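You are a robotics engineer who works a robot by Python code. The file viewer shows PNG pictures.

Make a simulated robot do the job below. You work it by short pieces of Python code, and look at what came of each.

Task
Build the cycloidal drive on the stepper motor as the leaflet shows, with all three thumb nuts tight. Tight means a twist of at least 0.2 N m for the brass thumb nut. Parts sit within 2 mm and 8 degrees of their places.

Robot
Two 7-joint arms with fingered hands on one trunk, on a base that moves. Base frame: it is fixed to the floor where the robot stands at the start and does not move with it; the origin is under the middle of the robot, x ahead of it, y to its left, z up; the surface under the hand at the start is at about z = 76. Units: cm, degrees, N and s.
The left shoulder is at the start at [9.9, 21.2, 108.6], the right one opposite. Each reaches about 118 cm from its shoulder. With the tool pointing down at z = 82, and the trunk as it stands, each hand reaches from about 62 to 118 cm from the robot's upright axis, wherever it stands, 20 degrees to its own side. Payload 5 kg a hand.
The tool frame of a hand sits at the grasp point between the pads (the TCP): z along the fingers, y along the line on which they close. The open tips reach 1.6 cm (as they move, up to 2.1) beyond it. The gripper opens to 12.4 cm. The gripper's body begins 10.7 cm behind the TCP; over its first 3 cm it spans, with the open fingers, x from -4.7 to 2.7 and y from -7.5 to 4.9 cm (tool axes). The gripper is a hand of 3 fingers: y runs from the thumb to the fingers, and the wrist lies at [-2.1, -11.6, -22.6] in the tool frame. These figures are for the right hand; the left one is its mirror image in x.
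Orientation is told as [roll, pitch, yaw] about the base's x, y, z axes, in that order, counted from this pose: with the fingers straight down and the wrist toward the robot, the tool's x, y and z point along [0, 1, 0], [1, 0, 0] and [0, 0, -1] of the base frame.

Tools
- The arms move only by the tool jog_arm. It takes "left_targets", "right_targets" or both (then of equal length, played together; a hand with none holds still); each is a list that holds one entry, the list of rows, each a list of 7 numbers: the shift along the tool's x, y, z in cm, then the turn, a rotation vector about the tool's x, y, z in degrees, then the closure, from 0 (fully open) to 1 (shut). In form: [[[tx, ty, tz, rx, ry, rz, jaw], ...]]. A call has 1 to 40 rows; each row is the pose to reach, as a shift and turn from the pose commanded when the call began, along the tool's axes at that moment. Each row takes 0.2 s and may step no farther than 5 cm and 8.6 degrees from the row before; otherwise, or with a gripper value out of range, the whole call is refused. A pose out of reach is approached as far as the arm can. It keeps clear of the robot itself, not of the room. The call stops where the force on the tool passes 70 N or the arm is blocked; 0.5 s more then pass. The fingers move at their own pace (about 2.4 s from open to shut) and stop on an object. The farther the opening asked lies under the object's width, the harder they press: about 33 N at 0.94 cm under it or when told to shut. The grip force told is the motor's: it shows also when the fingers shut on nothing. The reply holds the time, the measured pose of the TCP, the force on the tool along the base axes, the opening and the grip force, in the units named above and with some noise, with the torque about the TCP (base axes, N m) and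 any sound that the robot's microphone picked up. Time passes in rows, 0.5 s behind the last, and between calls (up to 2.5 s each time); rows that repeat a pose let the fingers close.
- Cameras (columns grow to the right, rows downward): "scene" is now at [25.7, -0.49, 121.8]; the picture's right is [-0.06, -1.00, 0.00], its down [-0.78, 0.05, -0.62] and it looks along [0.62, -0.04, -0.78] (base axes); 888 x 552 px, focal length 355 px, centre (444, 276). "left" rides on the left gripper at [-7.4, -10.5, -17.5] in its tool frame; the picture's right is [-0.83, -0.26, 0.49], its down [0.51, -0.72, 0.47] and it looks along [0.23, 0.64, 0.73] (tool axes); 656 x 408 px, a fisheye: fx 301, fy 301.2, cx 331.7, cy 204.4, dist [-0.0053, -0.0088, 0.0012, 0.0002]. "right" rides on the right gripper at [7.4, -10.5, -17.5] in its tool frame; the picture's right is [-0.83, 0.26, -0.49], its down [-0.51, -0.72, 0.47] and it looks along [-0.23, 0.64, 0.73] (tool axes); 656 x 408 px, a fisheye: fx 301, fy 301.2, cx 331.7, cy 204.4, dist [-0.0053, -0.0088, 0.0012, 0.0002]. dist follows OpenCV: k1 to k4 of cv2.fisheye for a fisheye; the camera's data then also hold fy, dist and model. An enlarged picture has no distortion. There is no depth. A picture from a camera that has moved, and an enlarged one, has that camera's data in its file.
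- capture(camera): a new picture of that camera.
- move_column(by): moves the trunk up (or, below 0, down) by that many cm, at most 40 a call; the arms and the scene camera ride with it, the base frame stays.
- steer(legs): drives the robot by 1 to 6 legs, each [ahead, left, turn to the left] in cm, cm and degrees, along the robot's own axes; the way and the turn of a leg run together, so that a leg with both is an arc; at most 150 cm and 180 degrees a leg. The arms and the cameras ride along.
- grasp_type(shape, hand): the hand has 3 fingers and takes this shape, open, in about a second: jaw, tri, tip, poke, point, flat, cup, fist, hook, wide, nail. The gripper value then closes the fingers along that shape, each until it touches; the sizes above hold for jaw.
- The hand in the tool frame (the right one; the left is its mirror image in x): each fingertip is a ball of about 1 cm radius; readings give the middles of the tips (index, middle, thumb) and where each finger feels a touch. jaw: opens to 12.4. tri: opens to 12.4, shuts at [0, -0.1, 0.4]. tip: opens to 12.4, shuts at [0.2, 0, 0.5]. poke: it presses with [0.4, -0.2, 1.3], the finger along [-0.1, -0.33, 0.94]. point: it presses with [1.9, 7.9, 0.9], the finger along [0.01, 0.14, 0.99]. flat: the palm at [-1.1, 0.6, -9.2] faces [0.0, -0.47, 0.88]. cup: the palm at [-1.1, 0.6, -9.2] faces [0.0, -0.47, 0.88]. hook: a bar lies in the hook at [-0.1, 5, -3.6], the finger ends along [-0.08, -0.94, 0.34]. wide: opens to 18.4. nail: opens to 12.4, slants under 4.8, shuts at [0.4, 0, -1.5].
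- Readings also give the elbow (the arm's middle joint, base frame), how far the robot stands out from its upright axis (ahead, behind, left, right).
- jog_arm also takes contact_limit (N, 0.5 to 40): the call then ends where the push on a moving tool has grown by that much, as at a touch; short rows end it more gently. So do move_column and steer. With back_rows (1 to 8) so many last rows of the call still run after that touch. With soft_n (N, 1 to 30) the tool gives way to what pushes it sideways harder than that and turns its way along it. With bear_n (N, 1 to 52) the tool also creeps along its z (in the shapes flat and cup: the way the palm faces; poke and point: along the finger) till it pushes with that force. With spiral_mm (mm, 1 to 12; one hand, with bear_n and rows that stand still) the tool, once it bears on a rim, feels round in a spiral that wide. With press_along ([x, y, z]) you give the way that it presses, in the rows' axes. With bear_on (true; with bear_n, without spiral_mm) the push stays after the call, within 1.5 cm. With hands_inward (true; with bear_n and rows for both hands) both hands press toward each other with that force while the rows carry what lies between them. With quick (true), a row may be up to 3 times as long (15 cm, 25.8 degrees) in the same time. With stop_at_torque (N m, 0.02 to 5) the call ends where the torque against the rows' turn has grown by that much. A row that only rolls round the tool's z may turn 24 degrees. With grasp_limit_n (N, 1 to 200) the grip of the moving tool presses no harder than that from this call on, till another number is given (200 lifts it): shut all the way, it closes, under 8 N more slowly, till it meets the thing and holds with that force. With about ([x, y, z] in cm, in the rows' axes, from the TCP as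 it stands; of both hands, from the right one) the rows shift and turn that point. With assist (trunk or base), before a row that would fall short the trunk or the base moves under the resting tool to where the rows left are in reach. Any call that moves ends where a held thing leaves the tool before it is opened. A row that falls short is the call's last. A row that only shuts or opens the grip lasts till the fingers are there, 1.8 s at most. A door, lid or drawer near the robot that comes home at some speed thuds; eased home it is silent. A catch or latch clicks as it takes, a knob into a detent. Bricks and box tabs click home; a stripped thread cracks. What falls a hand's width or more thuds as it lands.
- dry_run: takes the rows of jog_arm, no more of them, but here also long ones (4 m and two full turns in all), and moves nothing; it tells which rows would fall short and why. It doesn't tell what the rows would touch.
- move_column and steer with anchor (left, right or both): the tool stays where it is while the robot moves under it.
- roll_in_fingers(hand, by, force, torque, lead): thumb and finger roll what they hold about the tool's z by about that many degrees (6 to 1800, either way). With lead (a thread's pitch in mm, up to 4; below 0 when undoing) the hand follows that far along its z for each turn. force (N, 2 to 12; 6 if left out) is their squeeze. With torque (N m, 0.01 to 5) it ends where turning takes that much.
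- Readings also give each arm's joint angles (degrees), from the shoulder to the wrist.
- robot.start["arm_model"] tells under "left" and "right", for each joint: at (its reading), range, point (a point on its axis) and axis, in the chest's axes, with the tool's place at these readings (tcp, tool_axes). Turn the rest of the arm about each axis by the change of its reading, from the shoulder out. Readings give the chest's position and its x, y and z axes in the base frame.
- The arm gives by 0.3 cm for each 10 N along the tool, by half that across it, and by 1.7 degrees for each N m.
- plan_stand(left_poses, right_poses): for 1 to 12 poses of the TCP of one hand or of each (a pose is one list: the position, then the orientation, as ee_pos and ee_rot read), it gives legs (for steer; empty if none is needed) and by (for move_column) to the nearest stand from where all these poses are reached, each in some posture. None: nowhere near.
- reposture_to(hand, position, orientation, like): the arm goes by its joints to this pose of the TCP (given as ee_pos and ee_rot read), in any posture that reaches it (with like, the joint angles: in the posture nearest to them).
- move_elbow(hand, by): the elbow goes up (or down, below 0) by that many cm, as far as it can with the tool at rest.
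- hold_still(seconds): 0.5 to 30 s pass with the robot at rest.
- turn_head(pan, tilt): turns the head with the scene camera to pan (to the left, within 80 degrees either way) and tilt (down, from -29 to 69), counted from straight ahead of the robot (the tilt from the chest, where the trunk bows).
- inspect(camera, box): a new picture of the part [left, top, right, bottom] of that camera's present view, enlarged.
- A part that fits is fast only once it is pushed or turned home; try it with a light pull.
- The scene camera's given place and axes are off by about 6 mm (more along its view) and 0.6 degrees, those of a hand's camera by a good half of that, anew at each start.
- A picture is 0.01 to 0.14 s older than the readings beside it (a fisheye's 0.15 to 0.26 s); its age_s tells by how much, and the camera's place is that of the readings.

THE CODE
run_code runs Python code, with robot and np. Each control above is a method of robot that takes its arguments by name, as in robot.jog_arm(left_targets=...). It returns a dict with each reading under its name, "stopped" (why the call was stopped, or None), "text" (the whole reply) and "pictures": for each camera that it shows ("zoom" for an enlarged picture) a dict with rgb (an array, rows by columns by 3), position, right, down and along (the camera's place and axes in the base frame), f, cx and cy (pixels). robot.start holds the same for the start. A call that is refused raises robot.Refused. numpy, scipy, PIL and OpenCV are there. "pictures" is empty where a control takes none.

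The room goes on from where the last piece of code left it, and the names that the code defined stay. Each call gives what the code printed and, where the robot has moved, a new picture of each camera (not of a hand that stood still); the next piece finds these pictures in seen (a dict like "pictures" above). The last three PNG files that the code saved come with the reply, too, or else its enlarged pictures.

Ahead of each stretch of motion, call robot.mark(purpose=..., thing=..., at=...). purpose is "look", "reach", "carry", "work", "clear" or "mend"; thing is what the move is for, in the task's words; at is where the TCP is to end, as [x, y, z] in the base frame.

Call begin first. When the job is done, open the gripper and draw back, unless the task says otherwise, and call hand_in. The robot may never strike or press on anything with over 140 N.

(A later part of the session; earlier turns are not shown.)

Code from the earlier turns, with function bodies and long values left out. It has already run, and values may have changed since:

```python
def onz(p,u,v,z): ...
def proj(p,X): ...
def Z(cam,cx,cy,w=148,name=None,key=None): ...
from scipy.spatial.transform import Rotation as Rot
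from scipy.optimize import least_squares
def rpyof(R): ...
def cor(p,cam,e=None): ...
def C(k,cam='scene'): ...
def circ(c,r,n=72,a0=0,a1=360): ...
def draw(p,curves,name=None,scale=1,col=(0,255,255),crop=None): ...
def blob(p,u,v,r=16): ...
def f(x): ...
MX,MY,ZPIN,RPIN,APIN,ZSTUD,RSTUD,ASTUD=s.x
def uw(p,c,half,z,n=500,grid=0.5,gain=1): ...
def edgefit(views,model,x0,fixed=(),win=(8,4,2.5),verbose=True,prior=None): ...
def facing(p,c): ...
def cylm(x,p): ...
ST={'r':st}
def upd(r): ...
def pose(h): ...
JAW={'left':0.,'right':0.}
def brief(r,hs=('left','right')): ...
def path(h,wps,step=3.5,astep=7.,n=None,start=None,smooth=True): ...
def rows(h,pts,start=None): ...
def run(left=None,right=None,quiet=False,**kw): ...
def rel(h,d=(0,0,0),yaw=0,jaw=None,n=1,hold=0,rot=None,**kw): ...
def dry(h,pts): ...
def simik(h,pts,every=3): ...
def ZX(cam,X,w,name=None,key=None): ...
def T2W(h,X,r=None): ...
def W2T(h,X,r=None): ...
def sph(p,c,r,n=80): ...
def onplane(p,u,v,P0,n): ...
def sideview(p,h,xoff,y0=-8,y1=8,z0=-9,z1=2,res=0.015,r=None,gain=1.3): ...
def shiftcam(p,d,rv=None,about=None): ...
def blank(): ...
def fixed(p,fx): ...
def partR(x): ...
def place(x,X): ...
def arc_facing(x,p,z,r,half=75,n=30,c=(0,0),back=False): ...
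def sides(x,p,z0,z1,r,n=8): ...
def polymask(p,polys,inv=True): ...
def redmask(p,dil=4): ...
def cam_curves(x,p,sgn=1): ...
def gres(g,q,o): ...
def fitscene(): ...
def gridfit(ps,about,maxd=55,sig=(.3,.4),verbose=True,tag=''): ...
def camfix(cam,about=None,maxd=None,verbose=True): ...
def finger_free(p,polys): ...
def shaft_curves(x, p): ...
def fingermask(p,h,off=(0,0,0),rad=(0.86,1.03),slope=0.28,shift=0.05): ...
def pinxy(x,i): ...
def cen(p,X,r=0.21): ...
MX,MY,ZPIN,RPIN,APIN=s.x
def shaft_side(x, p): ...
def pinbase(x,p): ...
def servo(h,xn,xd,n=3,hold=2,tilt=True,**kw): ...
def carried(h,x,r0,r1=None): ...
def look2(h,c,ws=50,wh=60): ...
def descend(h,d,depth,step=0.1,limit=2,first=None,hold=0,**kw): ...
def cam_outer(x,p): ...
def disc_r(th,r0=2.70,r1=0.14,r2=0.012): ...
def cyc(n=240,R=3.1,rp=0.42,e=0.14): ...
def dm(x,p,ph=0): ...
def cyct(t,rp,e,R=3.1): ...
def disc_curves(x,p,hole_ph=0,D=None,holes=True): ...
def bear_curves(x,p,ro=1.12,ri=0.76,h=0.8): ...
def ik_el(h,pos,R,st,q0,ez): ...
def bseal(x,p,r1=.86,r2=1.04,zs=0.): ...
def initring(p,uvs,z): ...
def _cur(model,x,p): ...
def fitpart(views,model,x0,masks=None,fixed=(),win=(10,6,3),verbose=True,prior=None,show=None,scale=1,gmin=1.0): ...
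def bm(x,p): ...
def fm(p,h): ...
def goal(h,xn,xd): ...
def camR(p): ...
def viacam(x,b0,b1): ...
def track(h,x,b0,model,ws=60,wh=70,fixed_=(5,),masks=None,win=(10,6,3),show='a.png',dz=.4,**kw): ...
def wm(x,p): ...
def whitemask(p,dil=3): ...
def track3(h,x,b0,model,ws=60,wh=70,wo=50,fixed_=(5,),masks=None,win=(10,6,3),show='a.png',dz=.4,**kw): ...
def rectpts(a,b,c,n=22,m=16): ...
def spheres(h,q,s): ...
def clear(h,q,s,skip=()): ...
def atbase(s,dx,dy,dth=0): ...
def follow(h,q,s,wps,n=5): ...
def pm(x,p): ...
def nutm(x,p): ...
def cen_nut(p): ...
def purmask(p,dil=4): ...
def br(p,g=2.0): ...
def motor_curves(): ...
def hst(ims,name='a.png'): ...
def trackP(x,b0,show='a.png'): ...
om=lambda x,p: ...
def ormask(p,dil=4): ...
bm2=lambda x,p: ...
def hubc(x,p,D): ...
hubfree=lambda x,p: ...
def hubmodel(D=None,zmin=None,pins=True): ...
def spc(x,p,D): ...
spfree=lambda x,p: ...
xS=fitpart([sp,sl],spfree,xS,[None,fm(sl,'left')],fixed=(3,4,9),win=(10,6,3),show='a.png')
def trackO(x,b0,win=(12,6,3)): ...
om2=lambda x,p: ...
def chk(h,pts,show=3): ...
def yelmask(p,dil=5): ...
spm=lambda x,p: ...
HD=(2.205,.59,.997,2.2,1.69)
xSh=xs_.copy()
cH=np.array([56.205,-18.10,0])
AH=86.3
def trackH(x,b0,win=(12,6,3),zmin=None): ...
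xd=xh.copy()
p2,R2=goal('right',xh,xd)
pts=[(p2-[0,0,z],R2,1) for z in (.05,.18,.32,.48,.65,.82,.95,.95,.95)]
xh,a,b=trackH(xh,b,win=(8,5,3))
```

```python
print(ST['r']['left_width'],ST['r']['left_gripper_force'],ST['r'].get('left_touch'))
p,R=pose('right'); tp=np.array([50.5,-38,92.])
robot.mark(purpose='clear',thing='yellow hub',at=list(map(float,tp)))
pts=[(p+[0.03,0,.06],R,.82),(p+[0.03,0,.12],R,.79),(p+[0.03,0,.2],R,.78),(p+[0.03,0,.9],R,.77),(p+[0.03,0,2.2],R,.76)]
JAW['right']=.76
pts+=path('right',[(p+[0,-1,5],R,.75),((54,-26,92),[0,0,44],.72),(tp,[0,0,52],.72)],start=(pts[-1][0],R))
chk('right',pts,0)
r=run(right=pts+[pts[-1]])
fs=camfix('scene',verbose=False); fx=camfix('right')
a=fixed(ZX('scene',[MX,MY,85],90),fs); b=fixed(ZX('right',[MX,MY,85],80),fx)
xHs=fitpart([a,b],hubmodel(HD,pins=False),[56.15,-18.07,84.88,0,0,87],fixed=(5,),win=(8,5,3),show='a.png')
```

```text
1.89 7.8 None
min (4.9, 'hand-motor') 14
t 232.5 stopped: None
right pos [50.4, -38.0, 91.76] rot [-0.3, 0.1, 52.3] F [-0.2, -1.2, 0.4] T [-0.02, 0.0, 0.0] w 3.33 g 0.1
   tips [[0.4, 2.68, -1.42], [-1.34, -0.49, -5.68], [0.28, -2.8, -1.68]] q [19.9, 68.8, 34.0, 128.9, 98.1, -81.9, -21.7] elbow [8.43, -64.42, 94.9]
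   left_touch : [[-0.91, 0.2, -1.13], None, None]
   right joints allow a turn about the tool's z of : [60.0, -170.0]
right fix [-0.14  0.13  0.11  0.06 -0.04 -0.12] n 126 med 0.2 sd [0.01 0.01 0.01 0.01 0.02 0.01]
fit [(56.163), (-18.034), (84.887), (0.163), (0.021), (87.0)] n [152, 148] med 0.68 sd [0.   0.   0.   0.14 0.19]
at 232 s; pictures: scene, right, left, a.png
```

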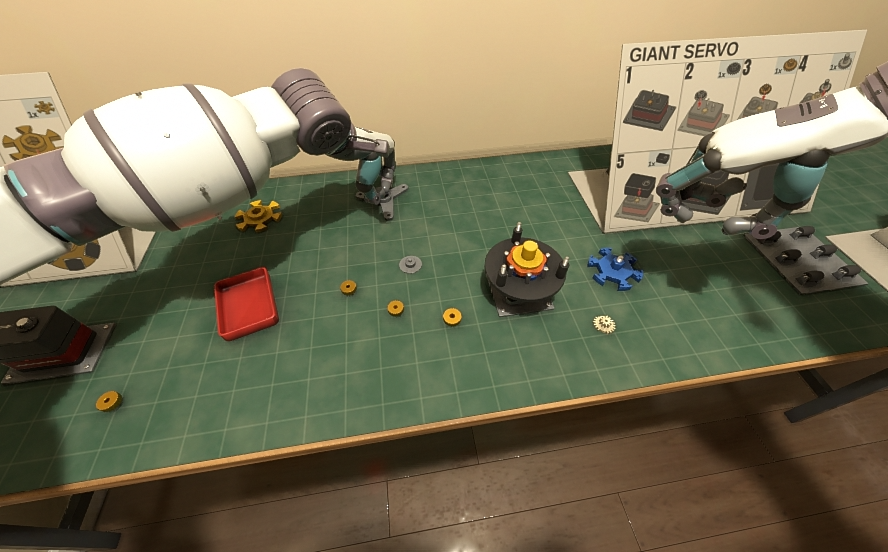

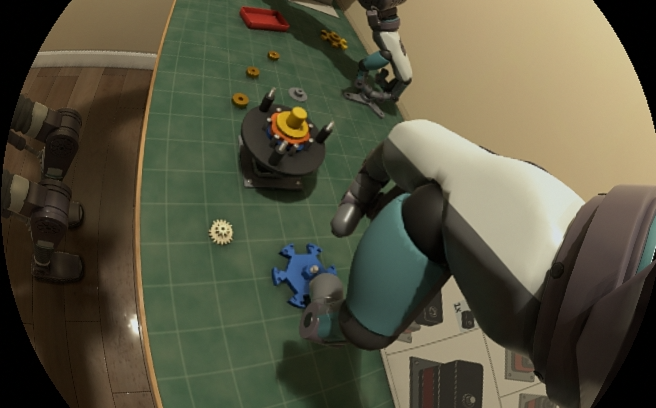

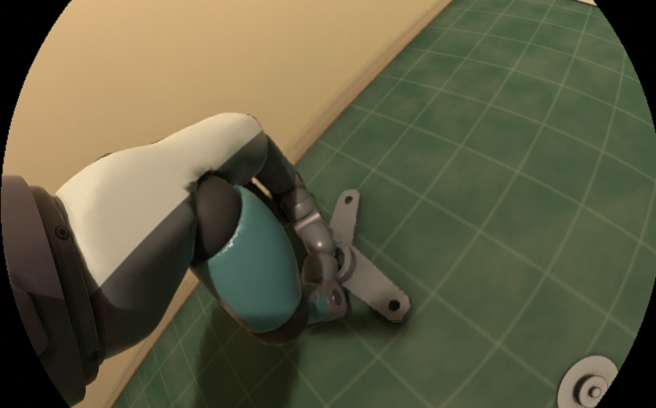

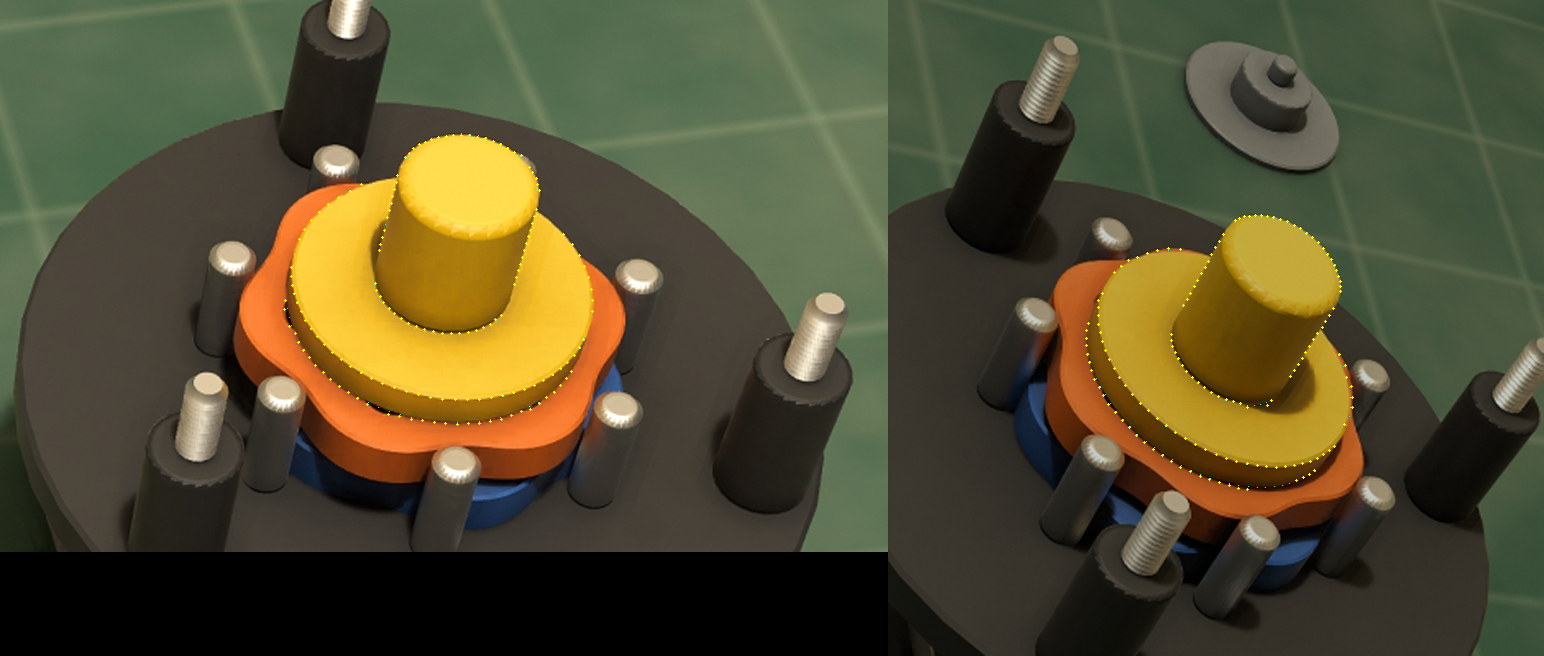

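```python
brief(ST['r'],['left']); print(ST['r']['chest position'],ST['r']['chest axes'])
fl=camfix('left'); sl=fixed(ZX('left',xS[:3],150),fl); ss=fixed(ZX('scene',xS[:3]+[0,0,1],70),fs)
xs_=fitpart([sl,ss],spm,xSh[:6],[fm(sl,'left'),fm(ss,'left')],win=(16,10,6,3),show='b.png'); print('spider in tool',W2T('left',xs_[:3]-fl[0][:3]))
```

```text
t 232.5 stopped: None
left pos [84.57, 1.14, 77.02] rot [-0.3, -0.2, -28.3] F [1.7, -0.1, 6.5] T [-0.1, 0.02, 0.0] w 0.01 g 8.5
   tips [[-0.71, 0.31, -1.71], [1.27, -0.32, -7.1], [-0.28, -1.25, -1.79]] q [110.9, 31.7, -83.9, 93.4, 55.6, -58.8, 39.5] elbow [51.27, 45.48, 100.7]
   left_touch : [[-0.91, 0.2, -1.13], None, None]
   right joints allow a turn about the tool's z of : [60.0, -170.0]
[7.96, 2.28, 111.86] [[0.8182, -0.0025, -0.5749], [0.0031, 1.0, 0.0], [0.5749, -0.0018, 0.8182]]
left fix [-0.12  0.05  0.06  0.01 -0.06 -0.06] n 62 med 0.25 sd [0.   0.   0.   0.01 0.02 0.01]
fit [(84.464), (1.101), (76.388), (-1.792), (-2.778), (56.542)] n [43, 57] med 1.11 sd [0.02 0.01 0.02 0.13 0.18 0.13]
spider in tool [-0.07  0.05  0.7 ]
at 232 s; pictures: b.png
```

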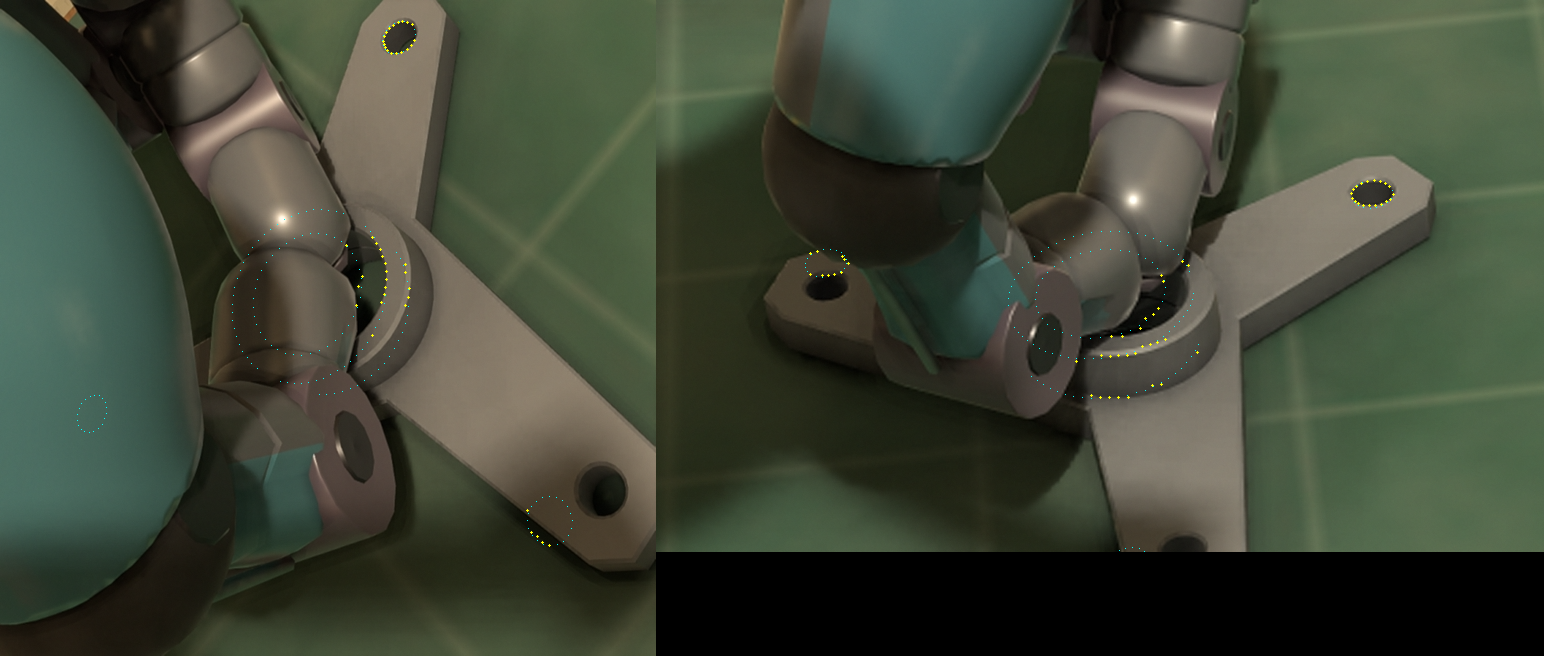

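```python
p,R=pose('left')
robot.mark(purpose='mend',thing='grey spider',at=list(map(float,p+[0,0,.8])))
r=run(left=[(p+[0,0,.8],R,1),(p+[0,0,1.3],R,.9),(p+[0,0,1.3],R,.67),(p+[0,0,1.3],R,.67),(p+[0,0,1.3],R,.67)])
fl=camfix('left'); sl=fixed(ZX('left',xS[:3],150),fl); fs=camfix('scene',verbose=False); ss=fixed(ZX('scene',xS[:3]+[0,0,1],80),fs)
x0=np.r_[(onz(sl,*proj(sl,[84.1,.9,76.77])[0],76.77)),0,0,61.5]
xs_=fitpart([sl,ss],spm,x0,[fm(sl,'left'),fm(ss,'left')],fixed=(2,3,4),win=(24,14,6,3),show='b.png'); print('spider in tool',W2T('left',xs_[:3]-fl[0][:3]))
```

```text
t 234.4 stopped: None
left pos [84.59, 0.97, 77.86] rot [-0.2, 0.1, -28.3] F [-0.8, 0.2, 0.5] T [-0.02, -0.02, -0.04] w 4.01 g 0.0
   tips [[-0.33, 3.18, -1.37], [1.23, -0.42, -5.56], [-0.3, -3.08, -1.54]] q [111.5, 31.7, -83.4, 93.8, 56.1, -59.9, 39.4] elbow [51.4, 45.48, 101.11]
   left_mean force : [0.17, 0.05, -0.06]
   right_mean force : [0.1, 0.29, -0.07]
   left joints allow a turn about the tool's z of : [180.0, -150.0]
left fix [-0.1  -0.   -0.03 -0.01  0.07 -0.01] n 66 med 0.24 sd [0.   0.   0.   0.01 0.02 0.01]
fit [(83.838), (0.825), (76.77), (0.0), (0.0), (62.808)] n [131, 137] med 0.43 sd [0.   0.   0.05]
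spider in tool [-0.43 -0.5   1.06]
at 234 s; pictures: scene, left, b.png
```

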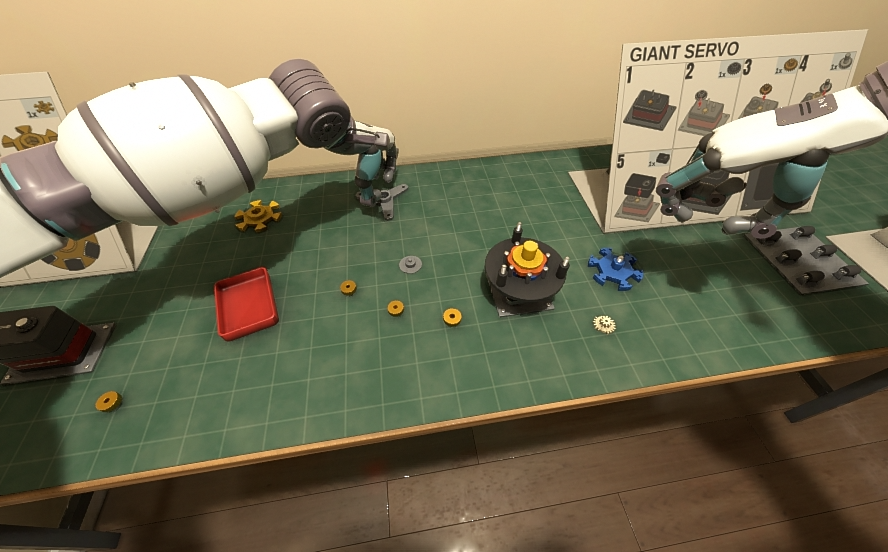

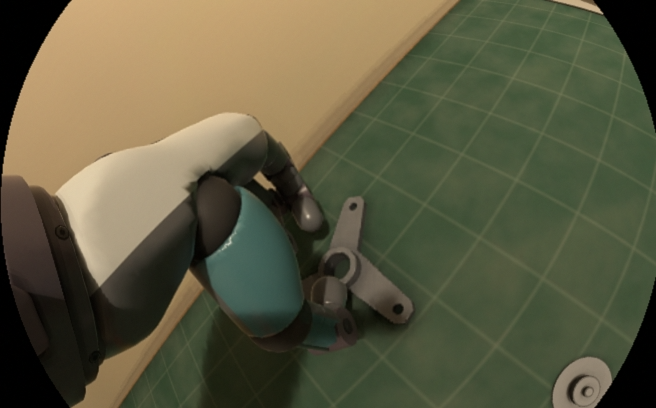

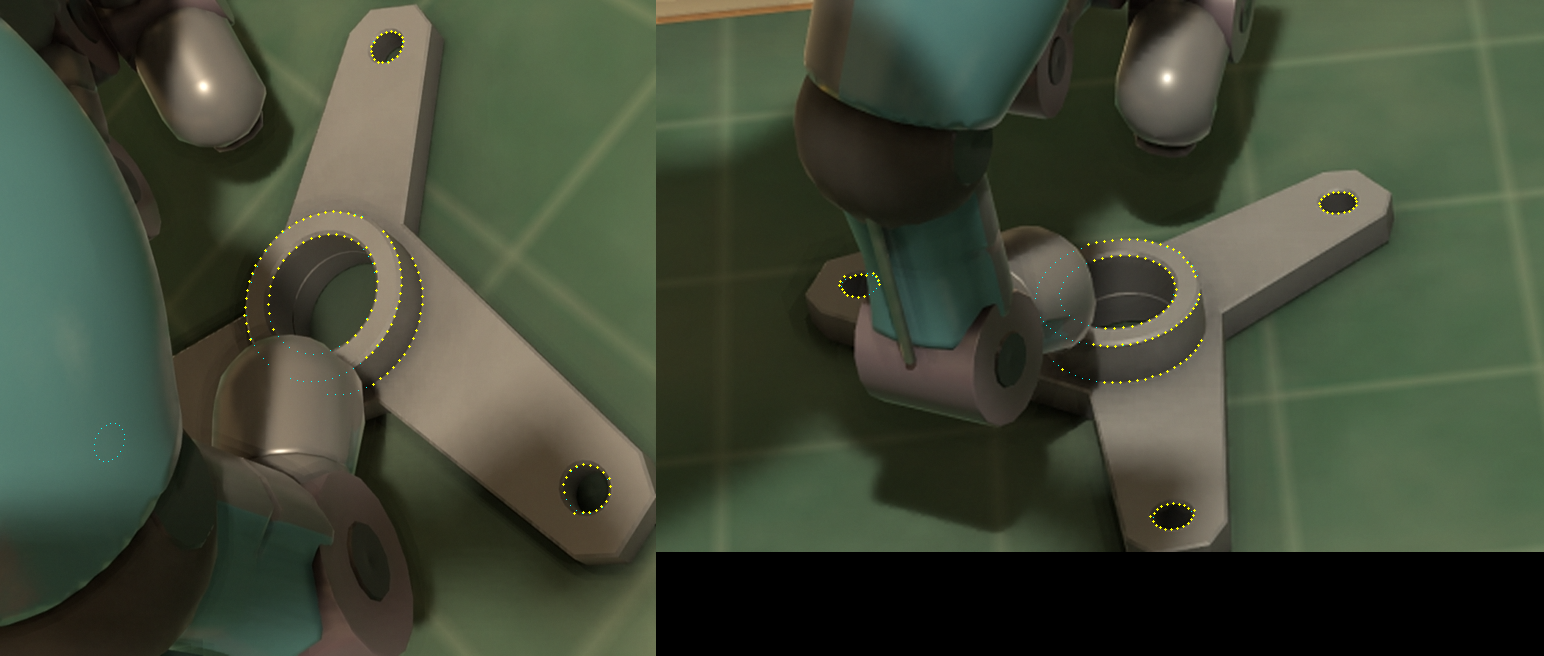

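```python
xS2=xs_.copy()
p,R=pose('left'); d=R@np.array([-.05,-.33,0]); R2=Rot.from_euler('z',1.0,degrees=True).as_matrix()@R
robot.mark(purpose='mend',thing='grey spider',at=list(map(float,p+d-[0,0,1.5])))
r=run(left=[(p+d-[0,0,z],R2,.68) for z in (.3,.7,1.05,1.25,1.4,1.52,1.64,1.76)],contact_limit=2)
fl=camfix('left',verbose=False); sl=fixed(ZX('left',xS2[:3],150),fl)
xs_=fitpart([sl],spm,xS2,[fm(sl,'left')],fixed=(2,3,4),win=(10,6,3),show='b.png'); e=W2T('left',xs_[:3]-fl[0][:3]); print('spider in tool',e)
assert abs(e[0]+.38)<.25 and abs(e[1]+.15)<.35
p,R=pose('left')
r=run(left=[(p,R,1)]*4,grasp_limit_n=6)
p,R=pose('left')
robot.mark(purpose='carry',thing='grey spider',at=list(map(float,p+[0,0,1.8])))
r=run(left=[(p+[0,0,z],R,1) for z in (.3,.8,1.4,1.8,1.8,1.8)])
fl=camfix('left',verbose=False); fs=camfix('scene',verbose=False); c=T2W('left',[-.38,-.2,0.1])+fl[0][:3]
sl=fixed(ZX('left',c,150),fl); ss=fixed(ZX('scene',c,80),fs)
xs_=fitpart([sl,ss],spm,np.r_[c,0,0,xS2[5]],[fm(sl,'left'),fm(ss,'left')],win=(24,14,6,3),show='a.png'); print('spider in tool',W2T('left',xs_[:3]-fl[0][:3]))
```

```text
t 236.8 stopped: stopped in row 8 (left hand): the force on the tool changed by as much as was asked; the commanded pose now lies on the row's line, as far along as the tool got
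left pos [84.12, 1.23, 76.28] rot [-0.1, 0.1, -27.4] F [1.0, 0.6, -0.6] T [0.0, 0.03, -0.03] w 4.0 g 0.1
   tips [[-0.4, 3.0, -1.49], [1.23, -0.42, -5.56], [-0.3, -3.08, -1.54]] q [110.2, 31.9, -83.5, 94.1, 54.1, -59.7, 41.0] elbow [51.11, 45.59, 100.1]
   left joints allow a turn about the tool's z of : [180.0, -150.0]
   stopped in row 8 (left hand) : the force on the tool changed by as much as was asked; the commanded pose now lies on the row's line, as far along as the tool got
fit [(83.842), (0.826), (76.77), (0.0), (0.0), (62.839)] n [154] med 0.46 sd [0.   0.   0.07]
spider in tool [-0.56  0.19 -0.42]
t 238.9 stopped: None
left pos [84.19, 1.17, 76.3] rot [-0.1, 0.1, -27.4] F [0.0, 1.7, 1.8] T [0.0, 0.02, 0.03] w 2.21 g 6.4
   tips [[-0.48, 2.04, -1.4], [1.16, -0.44, -6.9], [-0.27, -2.42, -1.65]] q [110.2, 31.9, -83.5, 94.2, 54.2, -59.7, 41.0] elbow [51.03, 45.8, 99.9]
   left_mean force : [-0.31, 0.27, 0.62]
   left_touch : [[-0.51, 1.28, -1.23], None, [-0.44, -1.67, -1.22]]
   right_mean force : [0.01, 0.1, -0.04]
   left joints allow a turn about the tool's z of : [180.0, -150.0]
t 240.3 stopped: None
left pos [84.24, 1.22, 78.03] rot [-0.1, 0.1, -27.4] F [0.2, 0.2, -1.2] T [-0.01, 0.04, 0.01] w 2.01 g 3.1
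   tips [[-0.52, 1.91, -1.52], [1.12, -0.34, -6.44], [-0.27, -2.42, -1.65]] q [111.1, 32.0, -82.7, 94.6, 55.2, -61.0, 40.6] elbow [50.91, 46.08, 100.99]
   left_mean force : [0.15, 0.18, -0.24]
   left_touch : [[-0.51, 1.27, -0.62], None, [-0.52, -1.68, -0.55]]
   right_mean force : [-0.1, 0.41, 0.15]
   left joints allow a turn about the tool's z of : [180.0, -150.0]
fit [(83.529), (1.087), (78.235), (-6.423), (-2.477), (60.496)] n [54, 68] med 1.36 sd [0.02 0.01 0.02 0.15 0.21 0.13]
spider in tool [-0.5  -0.3  -0.18]
at 240 s; pictures: scene, left, b.png, a.png
```

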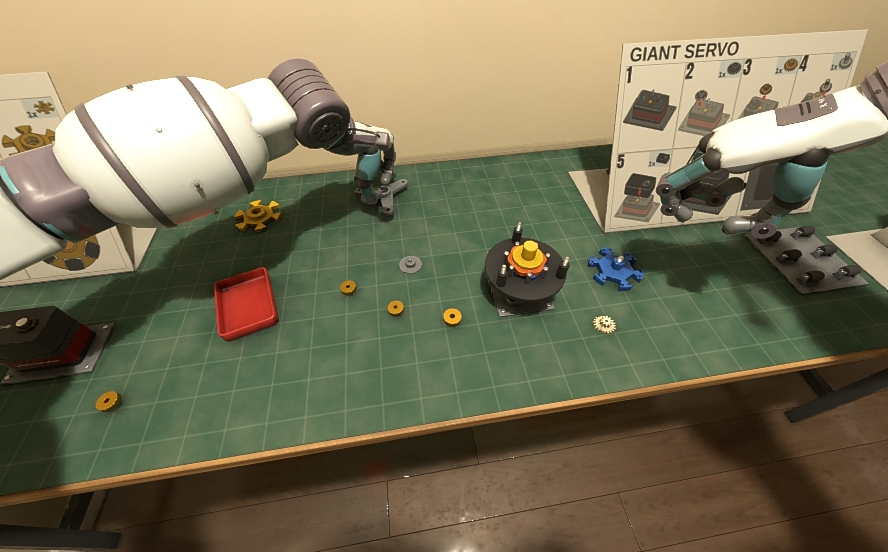

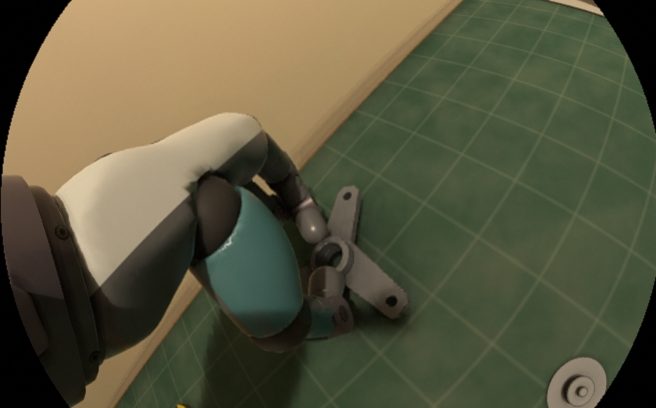

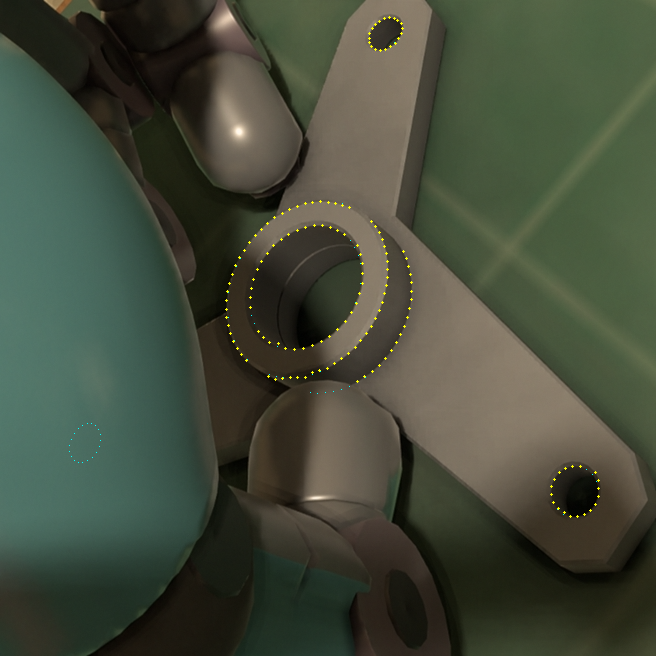

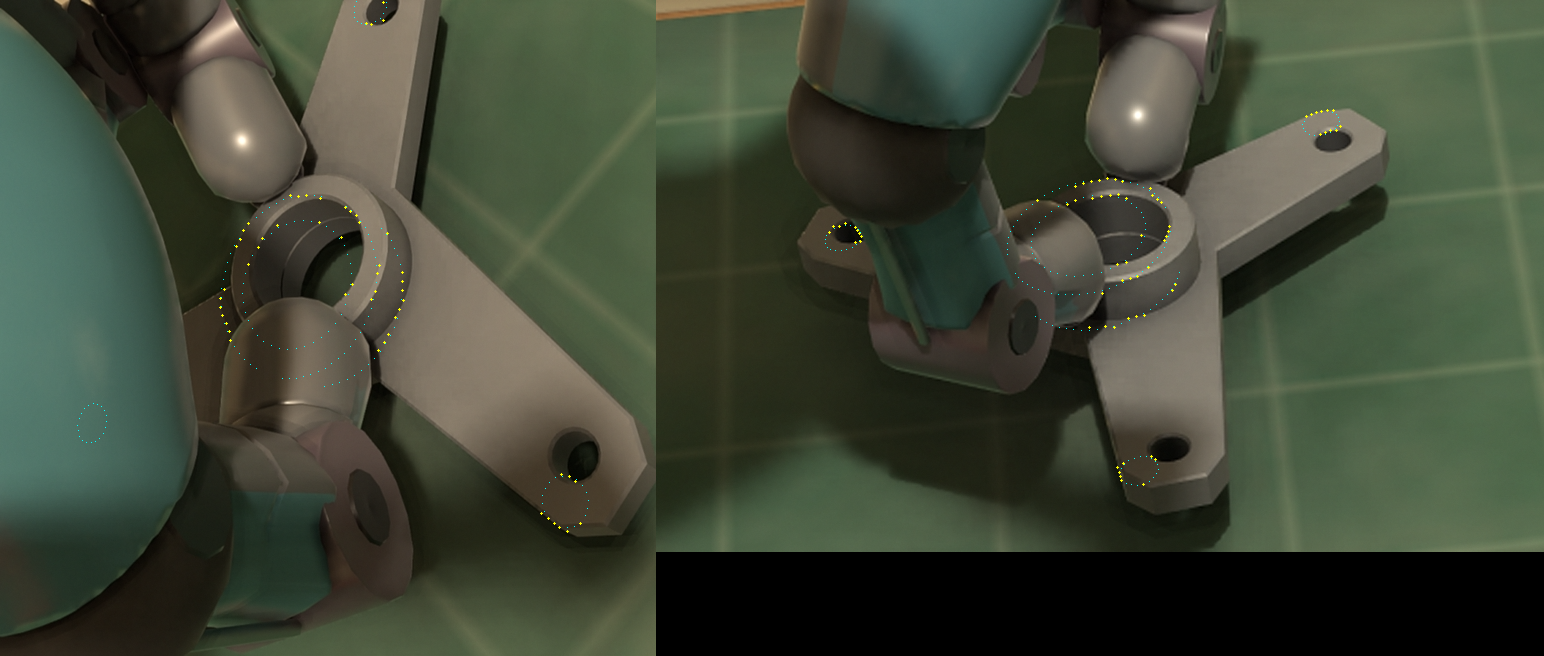

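```python
def pose_from(views,obs,x0):
    def f(x): return np.concatenate([(proj(views[i],place(x,[X]))[0]-uv) for i,X,uv in obs])
    return least_squares(f,x0).x
H=[[RSTUD*np.cos(np.radians(120*k)),RSTUD*np.sin(np.radians(120*k)),0] for k in range(3)]
x0=pose_from([sl,ss],[(0,H[2],(378,6)),(0,H[1],(576,454)),(1,H[2],(676,140)),(1,H[1],(512,448)),(1,H[0],(190,231))],np.r_[c,0,0,62.])
print(x0)
xs_=fitpart([sl,ss],spm,x0,[fm(sl,'left'),fm(ss,'left')],win=(10,6,3),show='a.png'); print('spider in tool',W2T('left',xs_[:3]-fl[0][:3]), 'boss top',W2T('left',place(xs_,[0,0,.885])-fl[0][:3]))
n1=fixed(ZX('left',T2W('left',[-.5,1.3,-.7]),40),fl); n2=fixed(ZX('scene',T2W('left',[-.5,0,-.7]),40),fs)
hst([br(n1,1.6),br(n2,1.6)],'b.png')
```

```text
[83.7   0.78 78.14 -0.62  1.11 63.8 ]
fit [(83.69), (0.755), (78.127), (-0.63), (1.311), (63.505)] n [120, 133] med 0.4 sd [0.01 0.   0.01 0.09 0.07 0.06]
spider in tool [-0.72  0.   -0.07] boss top [-0.71  0.01 -0.95]
at 240 s; pictures: a.png, b.png
```

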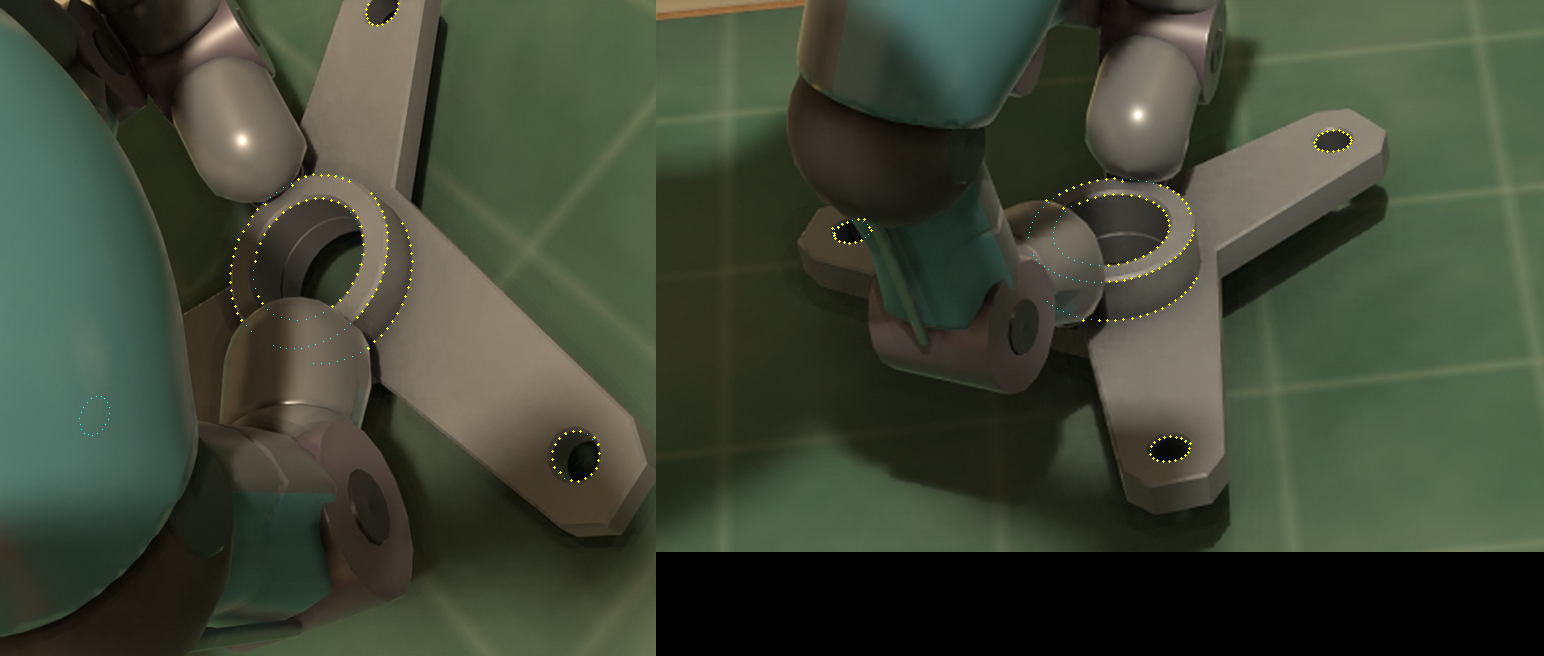

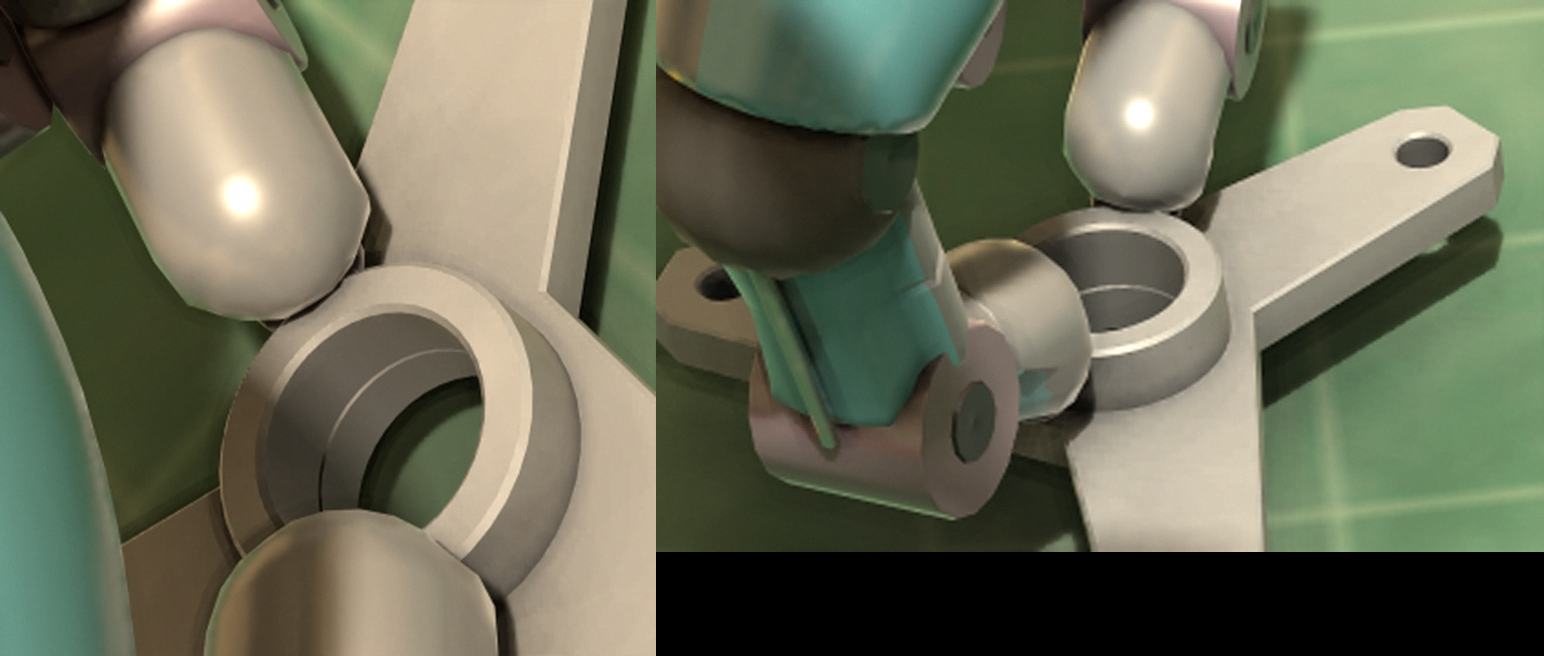

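```python
xSh=xs_.copy(); bS=sl
cS=np.array([56.19,-18.07,0])
xd=np.r_[cS+[0,0,88.7],0,0,ASTUD]
p2,R2=goal('left',xSh,xd); print(p2,rpyof(R2))
p,R=pose('left')
pL=path('left',[(p+[-1,-.5,3],R),((74,-5,88),[0,0,-55]),((64,-12,90.5),[0,0,-82]),(p2+[1,.8,1.4],R2),(p2,R2)],step=2.5,astep=5.5)
q=chk('left',pL,4)
robot.mark(purpose='carry',thing='grey spider',at=list(map(float,p2)))
r=run(left=pL+[pL[-1]]*2)
def trackS(x,b0,win=(14,8,4,3)):
    fl=camfix('left',verbose=False); b1=fixed(cor(Z('left',330,260,60),'left'),fl); xv=viacam(x,b0,b1); fs=camfix('scene',verbose=False); fx=camfix('right',verbose=False)
    b=fixed(ZX('left',xv[:3]-[0,0,.5],170),fl); a=fixed(ZX('scene',xv[:3]-[0,0,.5],130),fs); c=fixed(ZX('right',xv[:3]-[0,0,.5],130),fx)
    x=fitpart([br(a,1.3),br(b,1.4),br(c,1.6)],spm,xv,[fm(a,'left'),fm(b,'left'),fm(c,'left')],win=win,show='a.png',scale=.85)
    print('via',xv.round(2),'bore bottom',(place(x,[0,0,-.68])-[MX,MY,0]).round(3),'yaw err',round(x[5]-ASTUD,2))
    return x,a,b
xs_,a,b=trackS(xSh,bS)
```

```text
[ 56.84 -18.39  88.62] [  1.06  -0.77 -94.15]
0 [83.87  1.04 79.13] [112.  32. -82.  96.  56. -62.  41.] 0.0 elbow [ 51.  46. 101.] (5.9, 'hand-wall')
4 [78.   -2.52 84.98] [115.  33. -81. 102.  66. -62.  29.] 0.0 elbow [ 51.  47. 104.] (11.5, 'upper-box')
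8 [70.98 -7.11 88.75] [117.  31. -79. 106.  77. -62.  12.] 0.0 elbow [ 52.  45. 105.] (12.5, 'upper-box')
12 [ 63.52 -12.44  90.46] [117.  27. -77. 109.  87. -64.  -2.] 0.0 elbow [ 54.  42. 105.] (10.2, 'hand-motor')
16 [ 57.27 -18.05  89.22] [116.  21. -79. 111.  87. -63.  -6.] 0.0 elbow [ 55.  37. 104.] (8.7, 'hand-motor')
17 [ 56.84 -18.39  88.62] [115.  20. -79. 111.  86. -62.  -5.] 0.0 elbow [ 55.  37. 104.] (8.1, 'hand-motor')
min (5.9, 'hand-wall') 18
t 244.4 stopped: None
left pos [56.8, -18.24, 88.66] rot [0.8, -0.9, -93.8] F [-0.9, 0.6, -0.9] T [-0.02, -0.02, 0.01] w 1.97 g 2.8
   tips [[-0.52, 1.91, -1.52], [1.12, -0.34, -6.44], [-0.27, -2.42, -1.65]] q [116.2, 20.7, -79.7, 111.1, 87.0, -61.7, -5.1] elbow [55.37, 37.31, 104.04]
   left_mean force : [-0.02, -0.56, -0.43]
   left_touch : [[-0.58, 1.25, -0.46], None, [-0.46, -1.67, -0.59]]
   right_mean force : [0.24, -0.63, 0.08]
   left joints allow a turn about the tool's z of : [170.0, -160.0]
fit [(56.095), (-17.959), (88.625), (0.225), (0.44), (-2.624)] n [170, 133, 134] med 0.39 sd [0.   0.   0.   0.07 0.08 0.05]
via [ 56.12 -17.96  88.64  -0.12   0.17  -3.03] bore bottom [-0.13  0.15 87.94] yaw err 0.61
at 244 s; pictures: scene, left, a.png
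```

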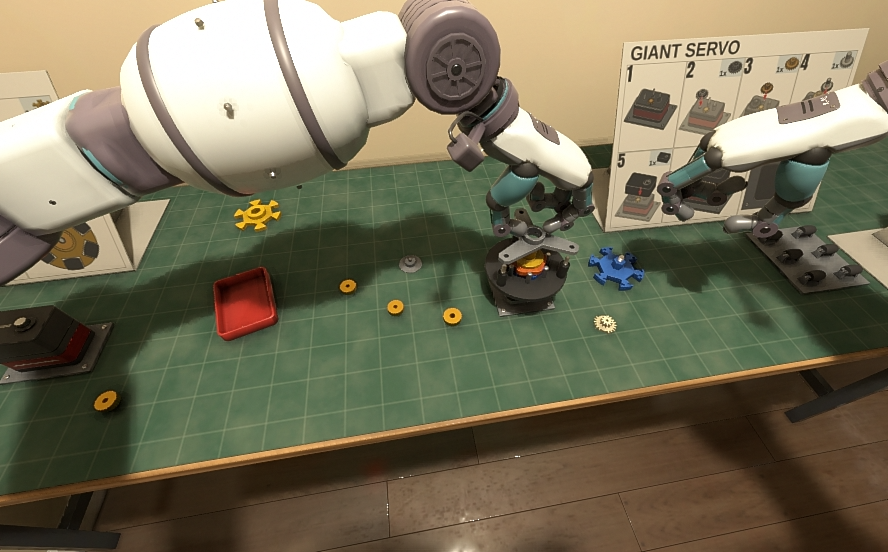

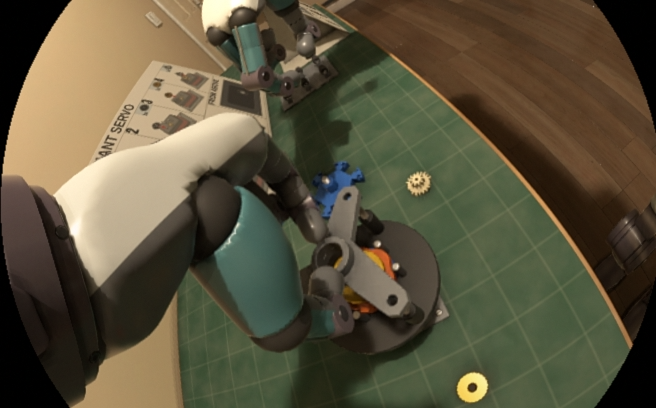

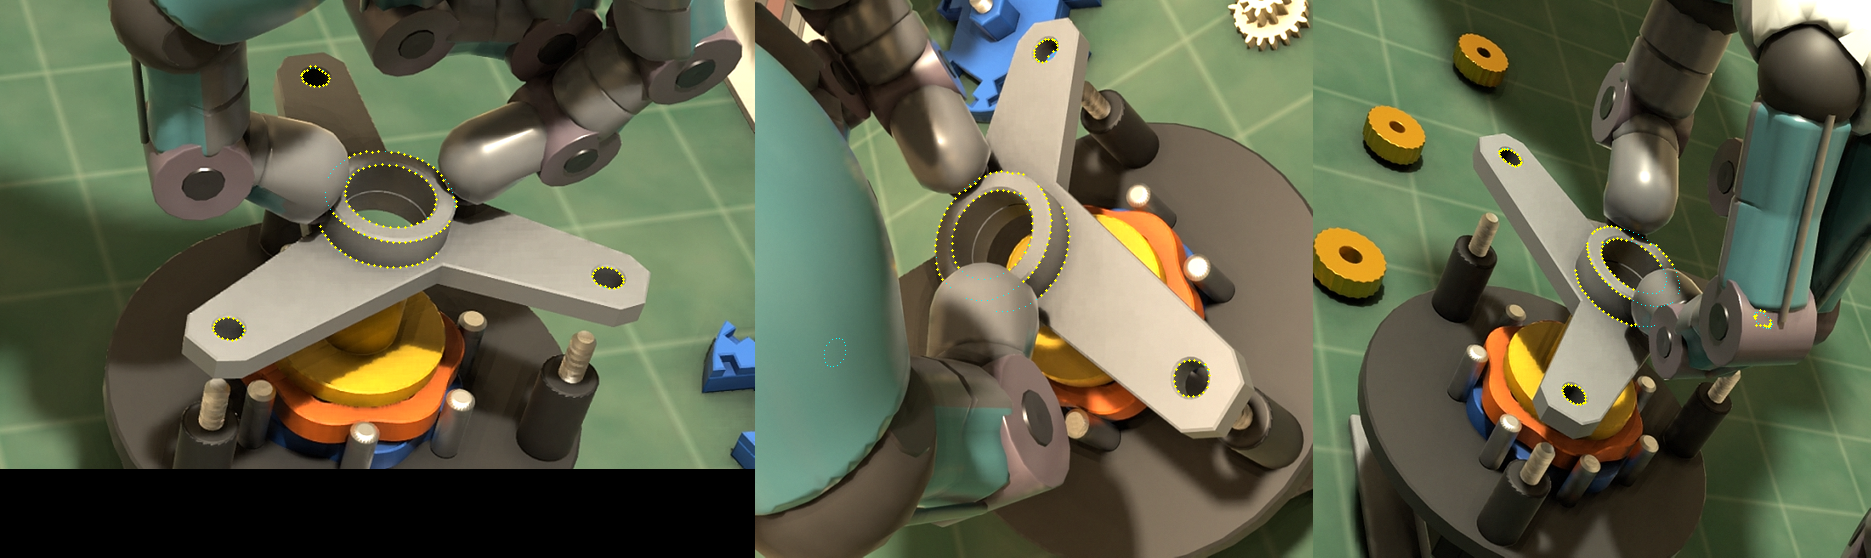

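```python
xd=xs_.copy(); xd[:3]+=[.08,-.07,-.68]; xd[5]=ASTUD+.05
robot.mark(purpose='carry',thing='grey spider',at=list(map(float,goal('left',xs_,xd)[0])))
r=servo('left',xs_,xd,n=2,hold=2)
xs_,a,b=trackS(xs_,b,win=(8,4,3))
```

```text
t 245.3 stopped: None
left pos [56.86, -18.46, 87.97] rot [0.9, -0.9, -94.3] F [-0.6, -0.1, -0.6] T [0.02, -0.02, 0.02] w 1.97 g 2.8
   tips [[-0.52, 1.91, -1.52], [1.12, -0.34, -6.44], [-0.27, -2.42, -1.65]] q [115.7, 20.5, -79.9, 110.7, 86.9, -61.5, -6.0] elbow [55.29, 36.9, 103.56]
   left_mean force : [-0.2, 0.06, -0.26]
   left_touch : [[-0.61, 1.39, -0.54], None, [-0.49, -1.62, -0.65]]
   right_mean force : [-0.62, 0.1, 0.22]
   left joints allow a turn about the tool's z of : [170.0, -160.0]
fit [(56.228), (-18.08), (87.964), (0.254), (0.417), (-3.085)] n [166, 130, 133] med 0.41 sd [0.   0.   0.   0.07 0.09 0.05]
via [ 56.22 -18.08  87.97   0.22   0.49  -3.12] bore bottom [ 0.01  0.03 87.28] yaw err 0.15
at 245 s; pictures: scene, left, a.png
```

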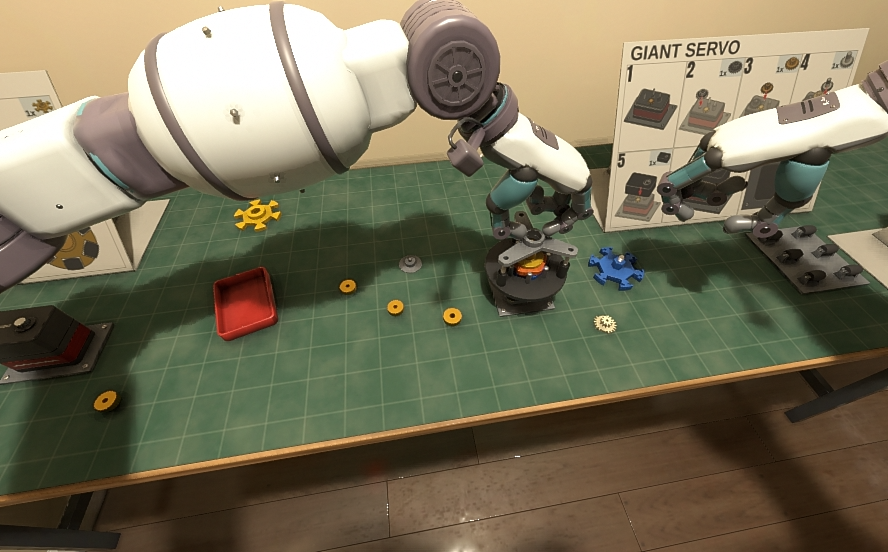

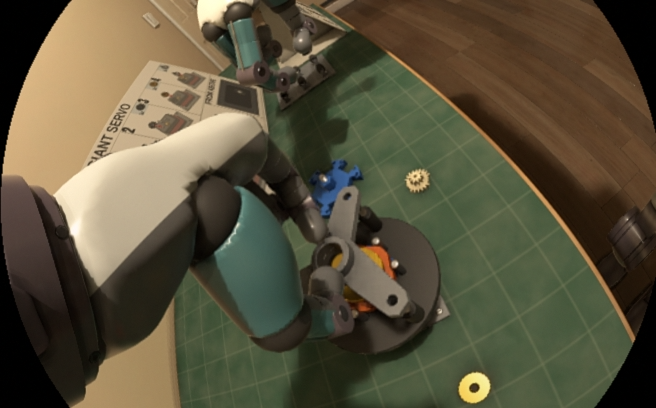

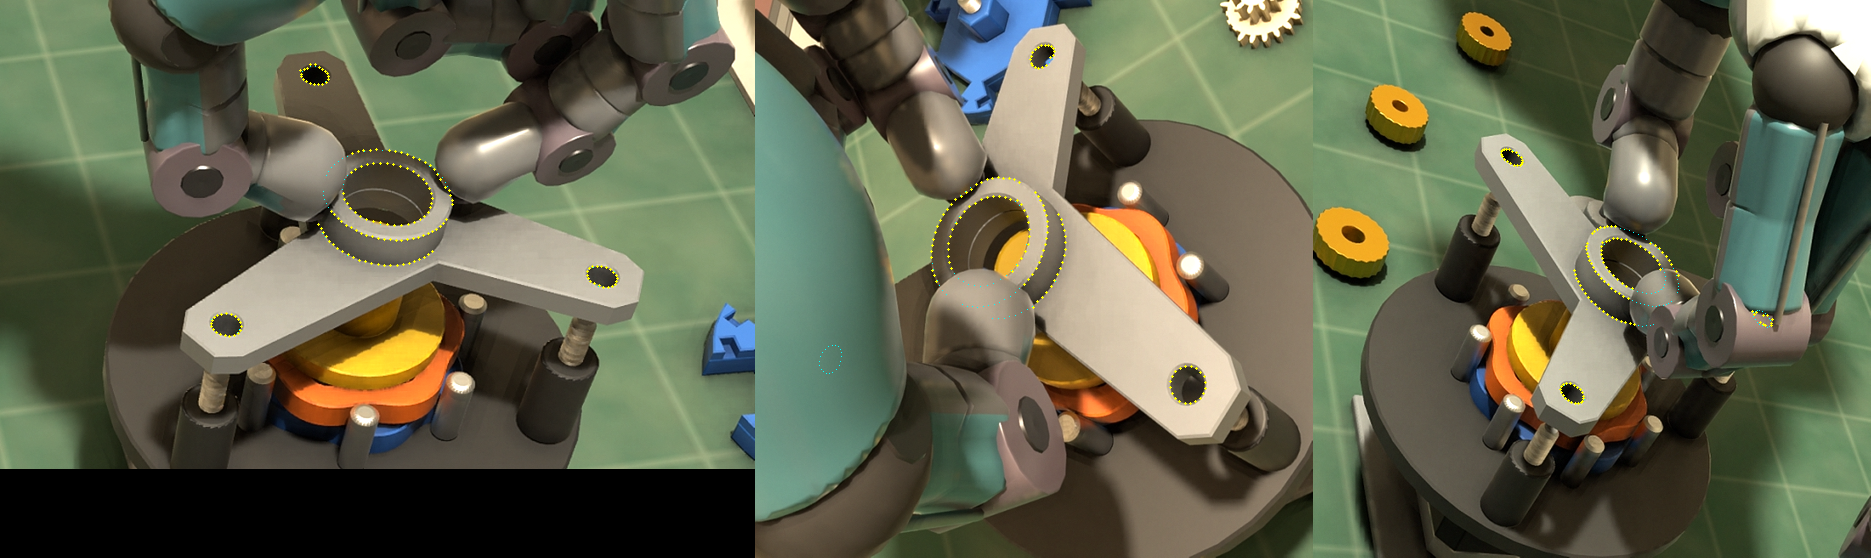

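```python
robot.mark(purpose='carry',thing='grey spider',at=list(map(float,pose('left')[0]-[0,0,.72])))
r=descend('left',[-.02,.01],.73,step=.12,limit=1.5,hold=2)
xs_,a,b=trackS(xs_,b,win=(8,4,3))
```

```text
t 247.1 stopped: None
left pos [56.96, -18.49, 87.12] rot [0.8, -1.0, -94.3] F [0.1, -0.2, -0.6] T [0.03, 0.01, 0.01] w 1.97 g 2.6
   tips [[-0.52, 1.91, -1.52], [1.12, -0.34, -6.44], [-0.27, -2.42, -1.65]] q [115.1, 20.5, -80.2, 110.6, 86.3, -61.2, -6.2] elbow [55.42, 36.87, 102.86]
   left_mean force : [0.32, 0.1, -0.43]
   left_touch : [[-0.56, 1.38, -0.52], None, [-0.57, -1.69, -0.57]]
   right_mean force : [-0.1, 0.1, -0.18]
   left joints allow a turn about the tool's z of : [170.0, -160.0]
fit [(56.206), (-18.145), (87.184), (0.731), (1.217), (-3.153)] n [171, 136, 136] med 0.35 sd [0.   0.   0.   0.06 0.08 0.05]
via [ 56.23 -18.16  87.2    0.23   0.42  -3.09] bore bottom [-0.03 -0.03 86.5 ] yaw err 0.09
at 247 s; pictures: scene, left, a.png
```

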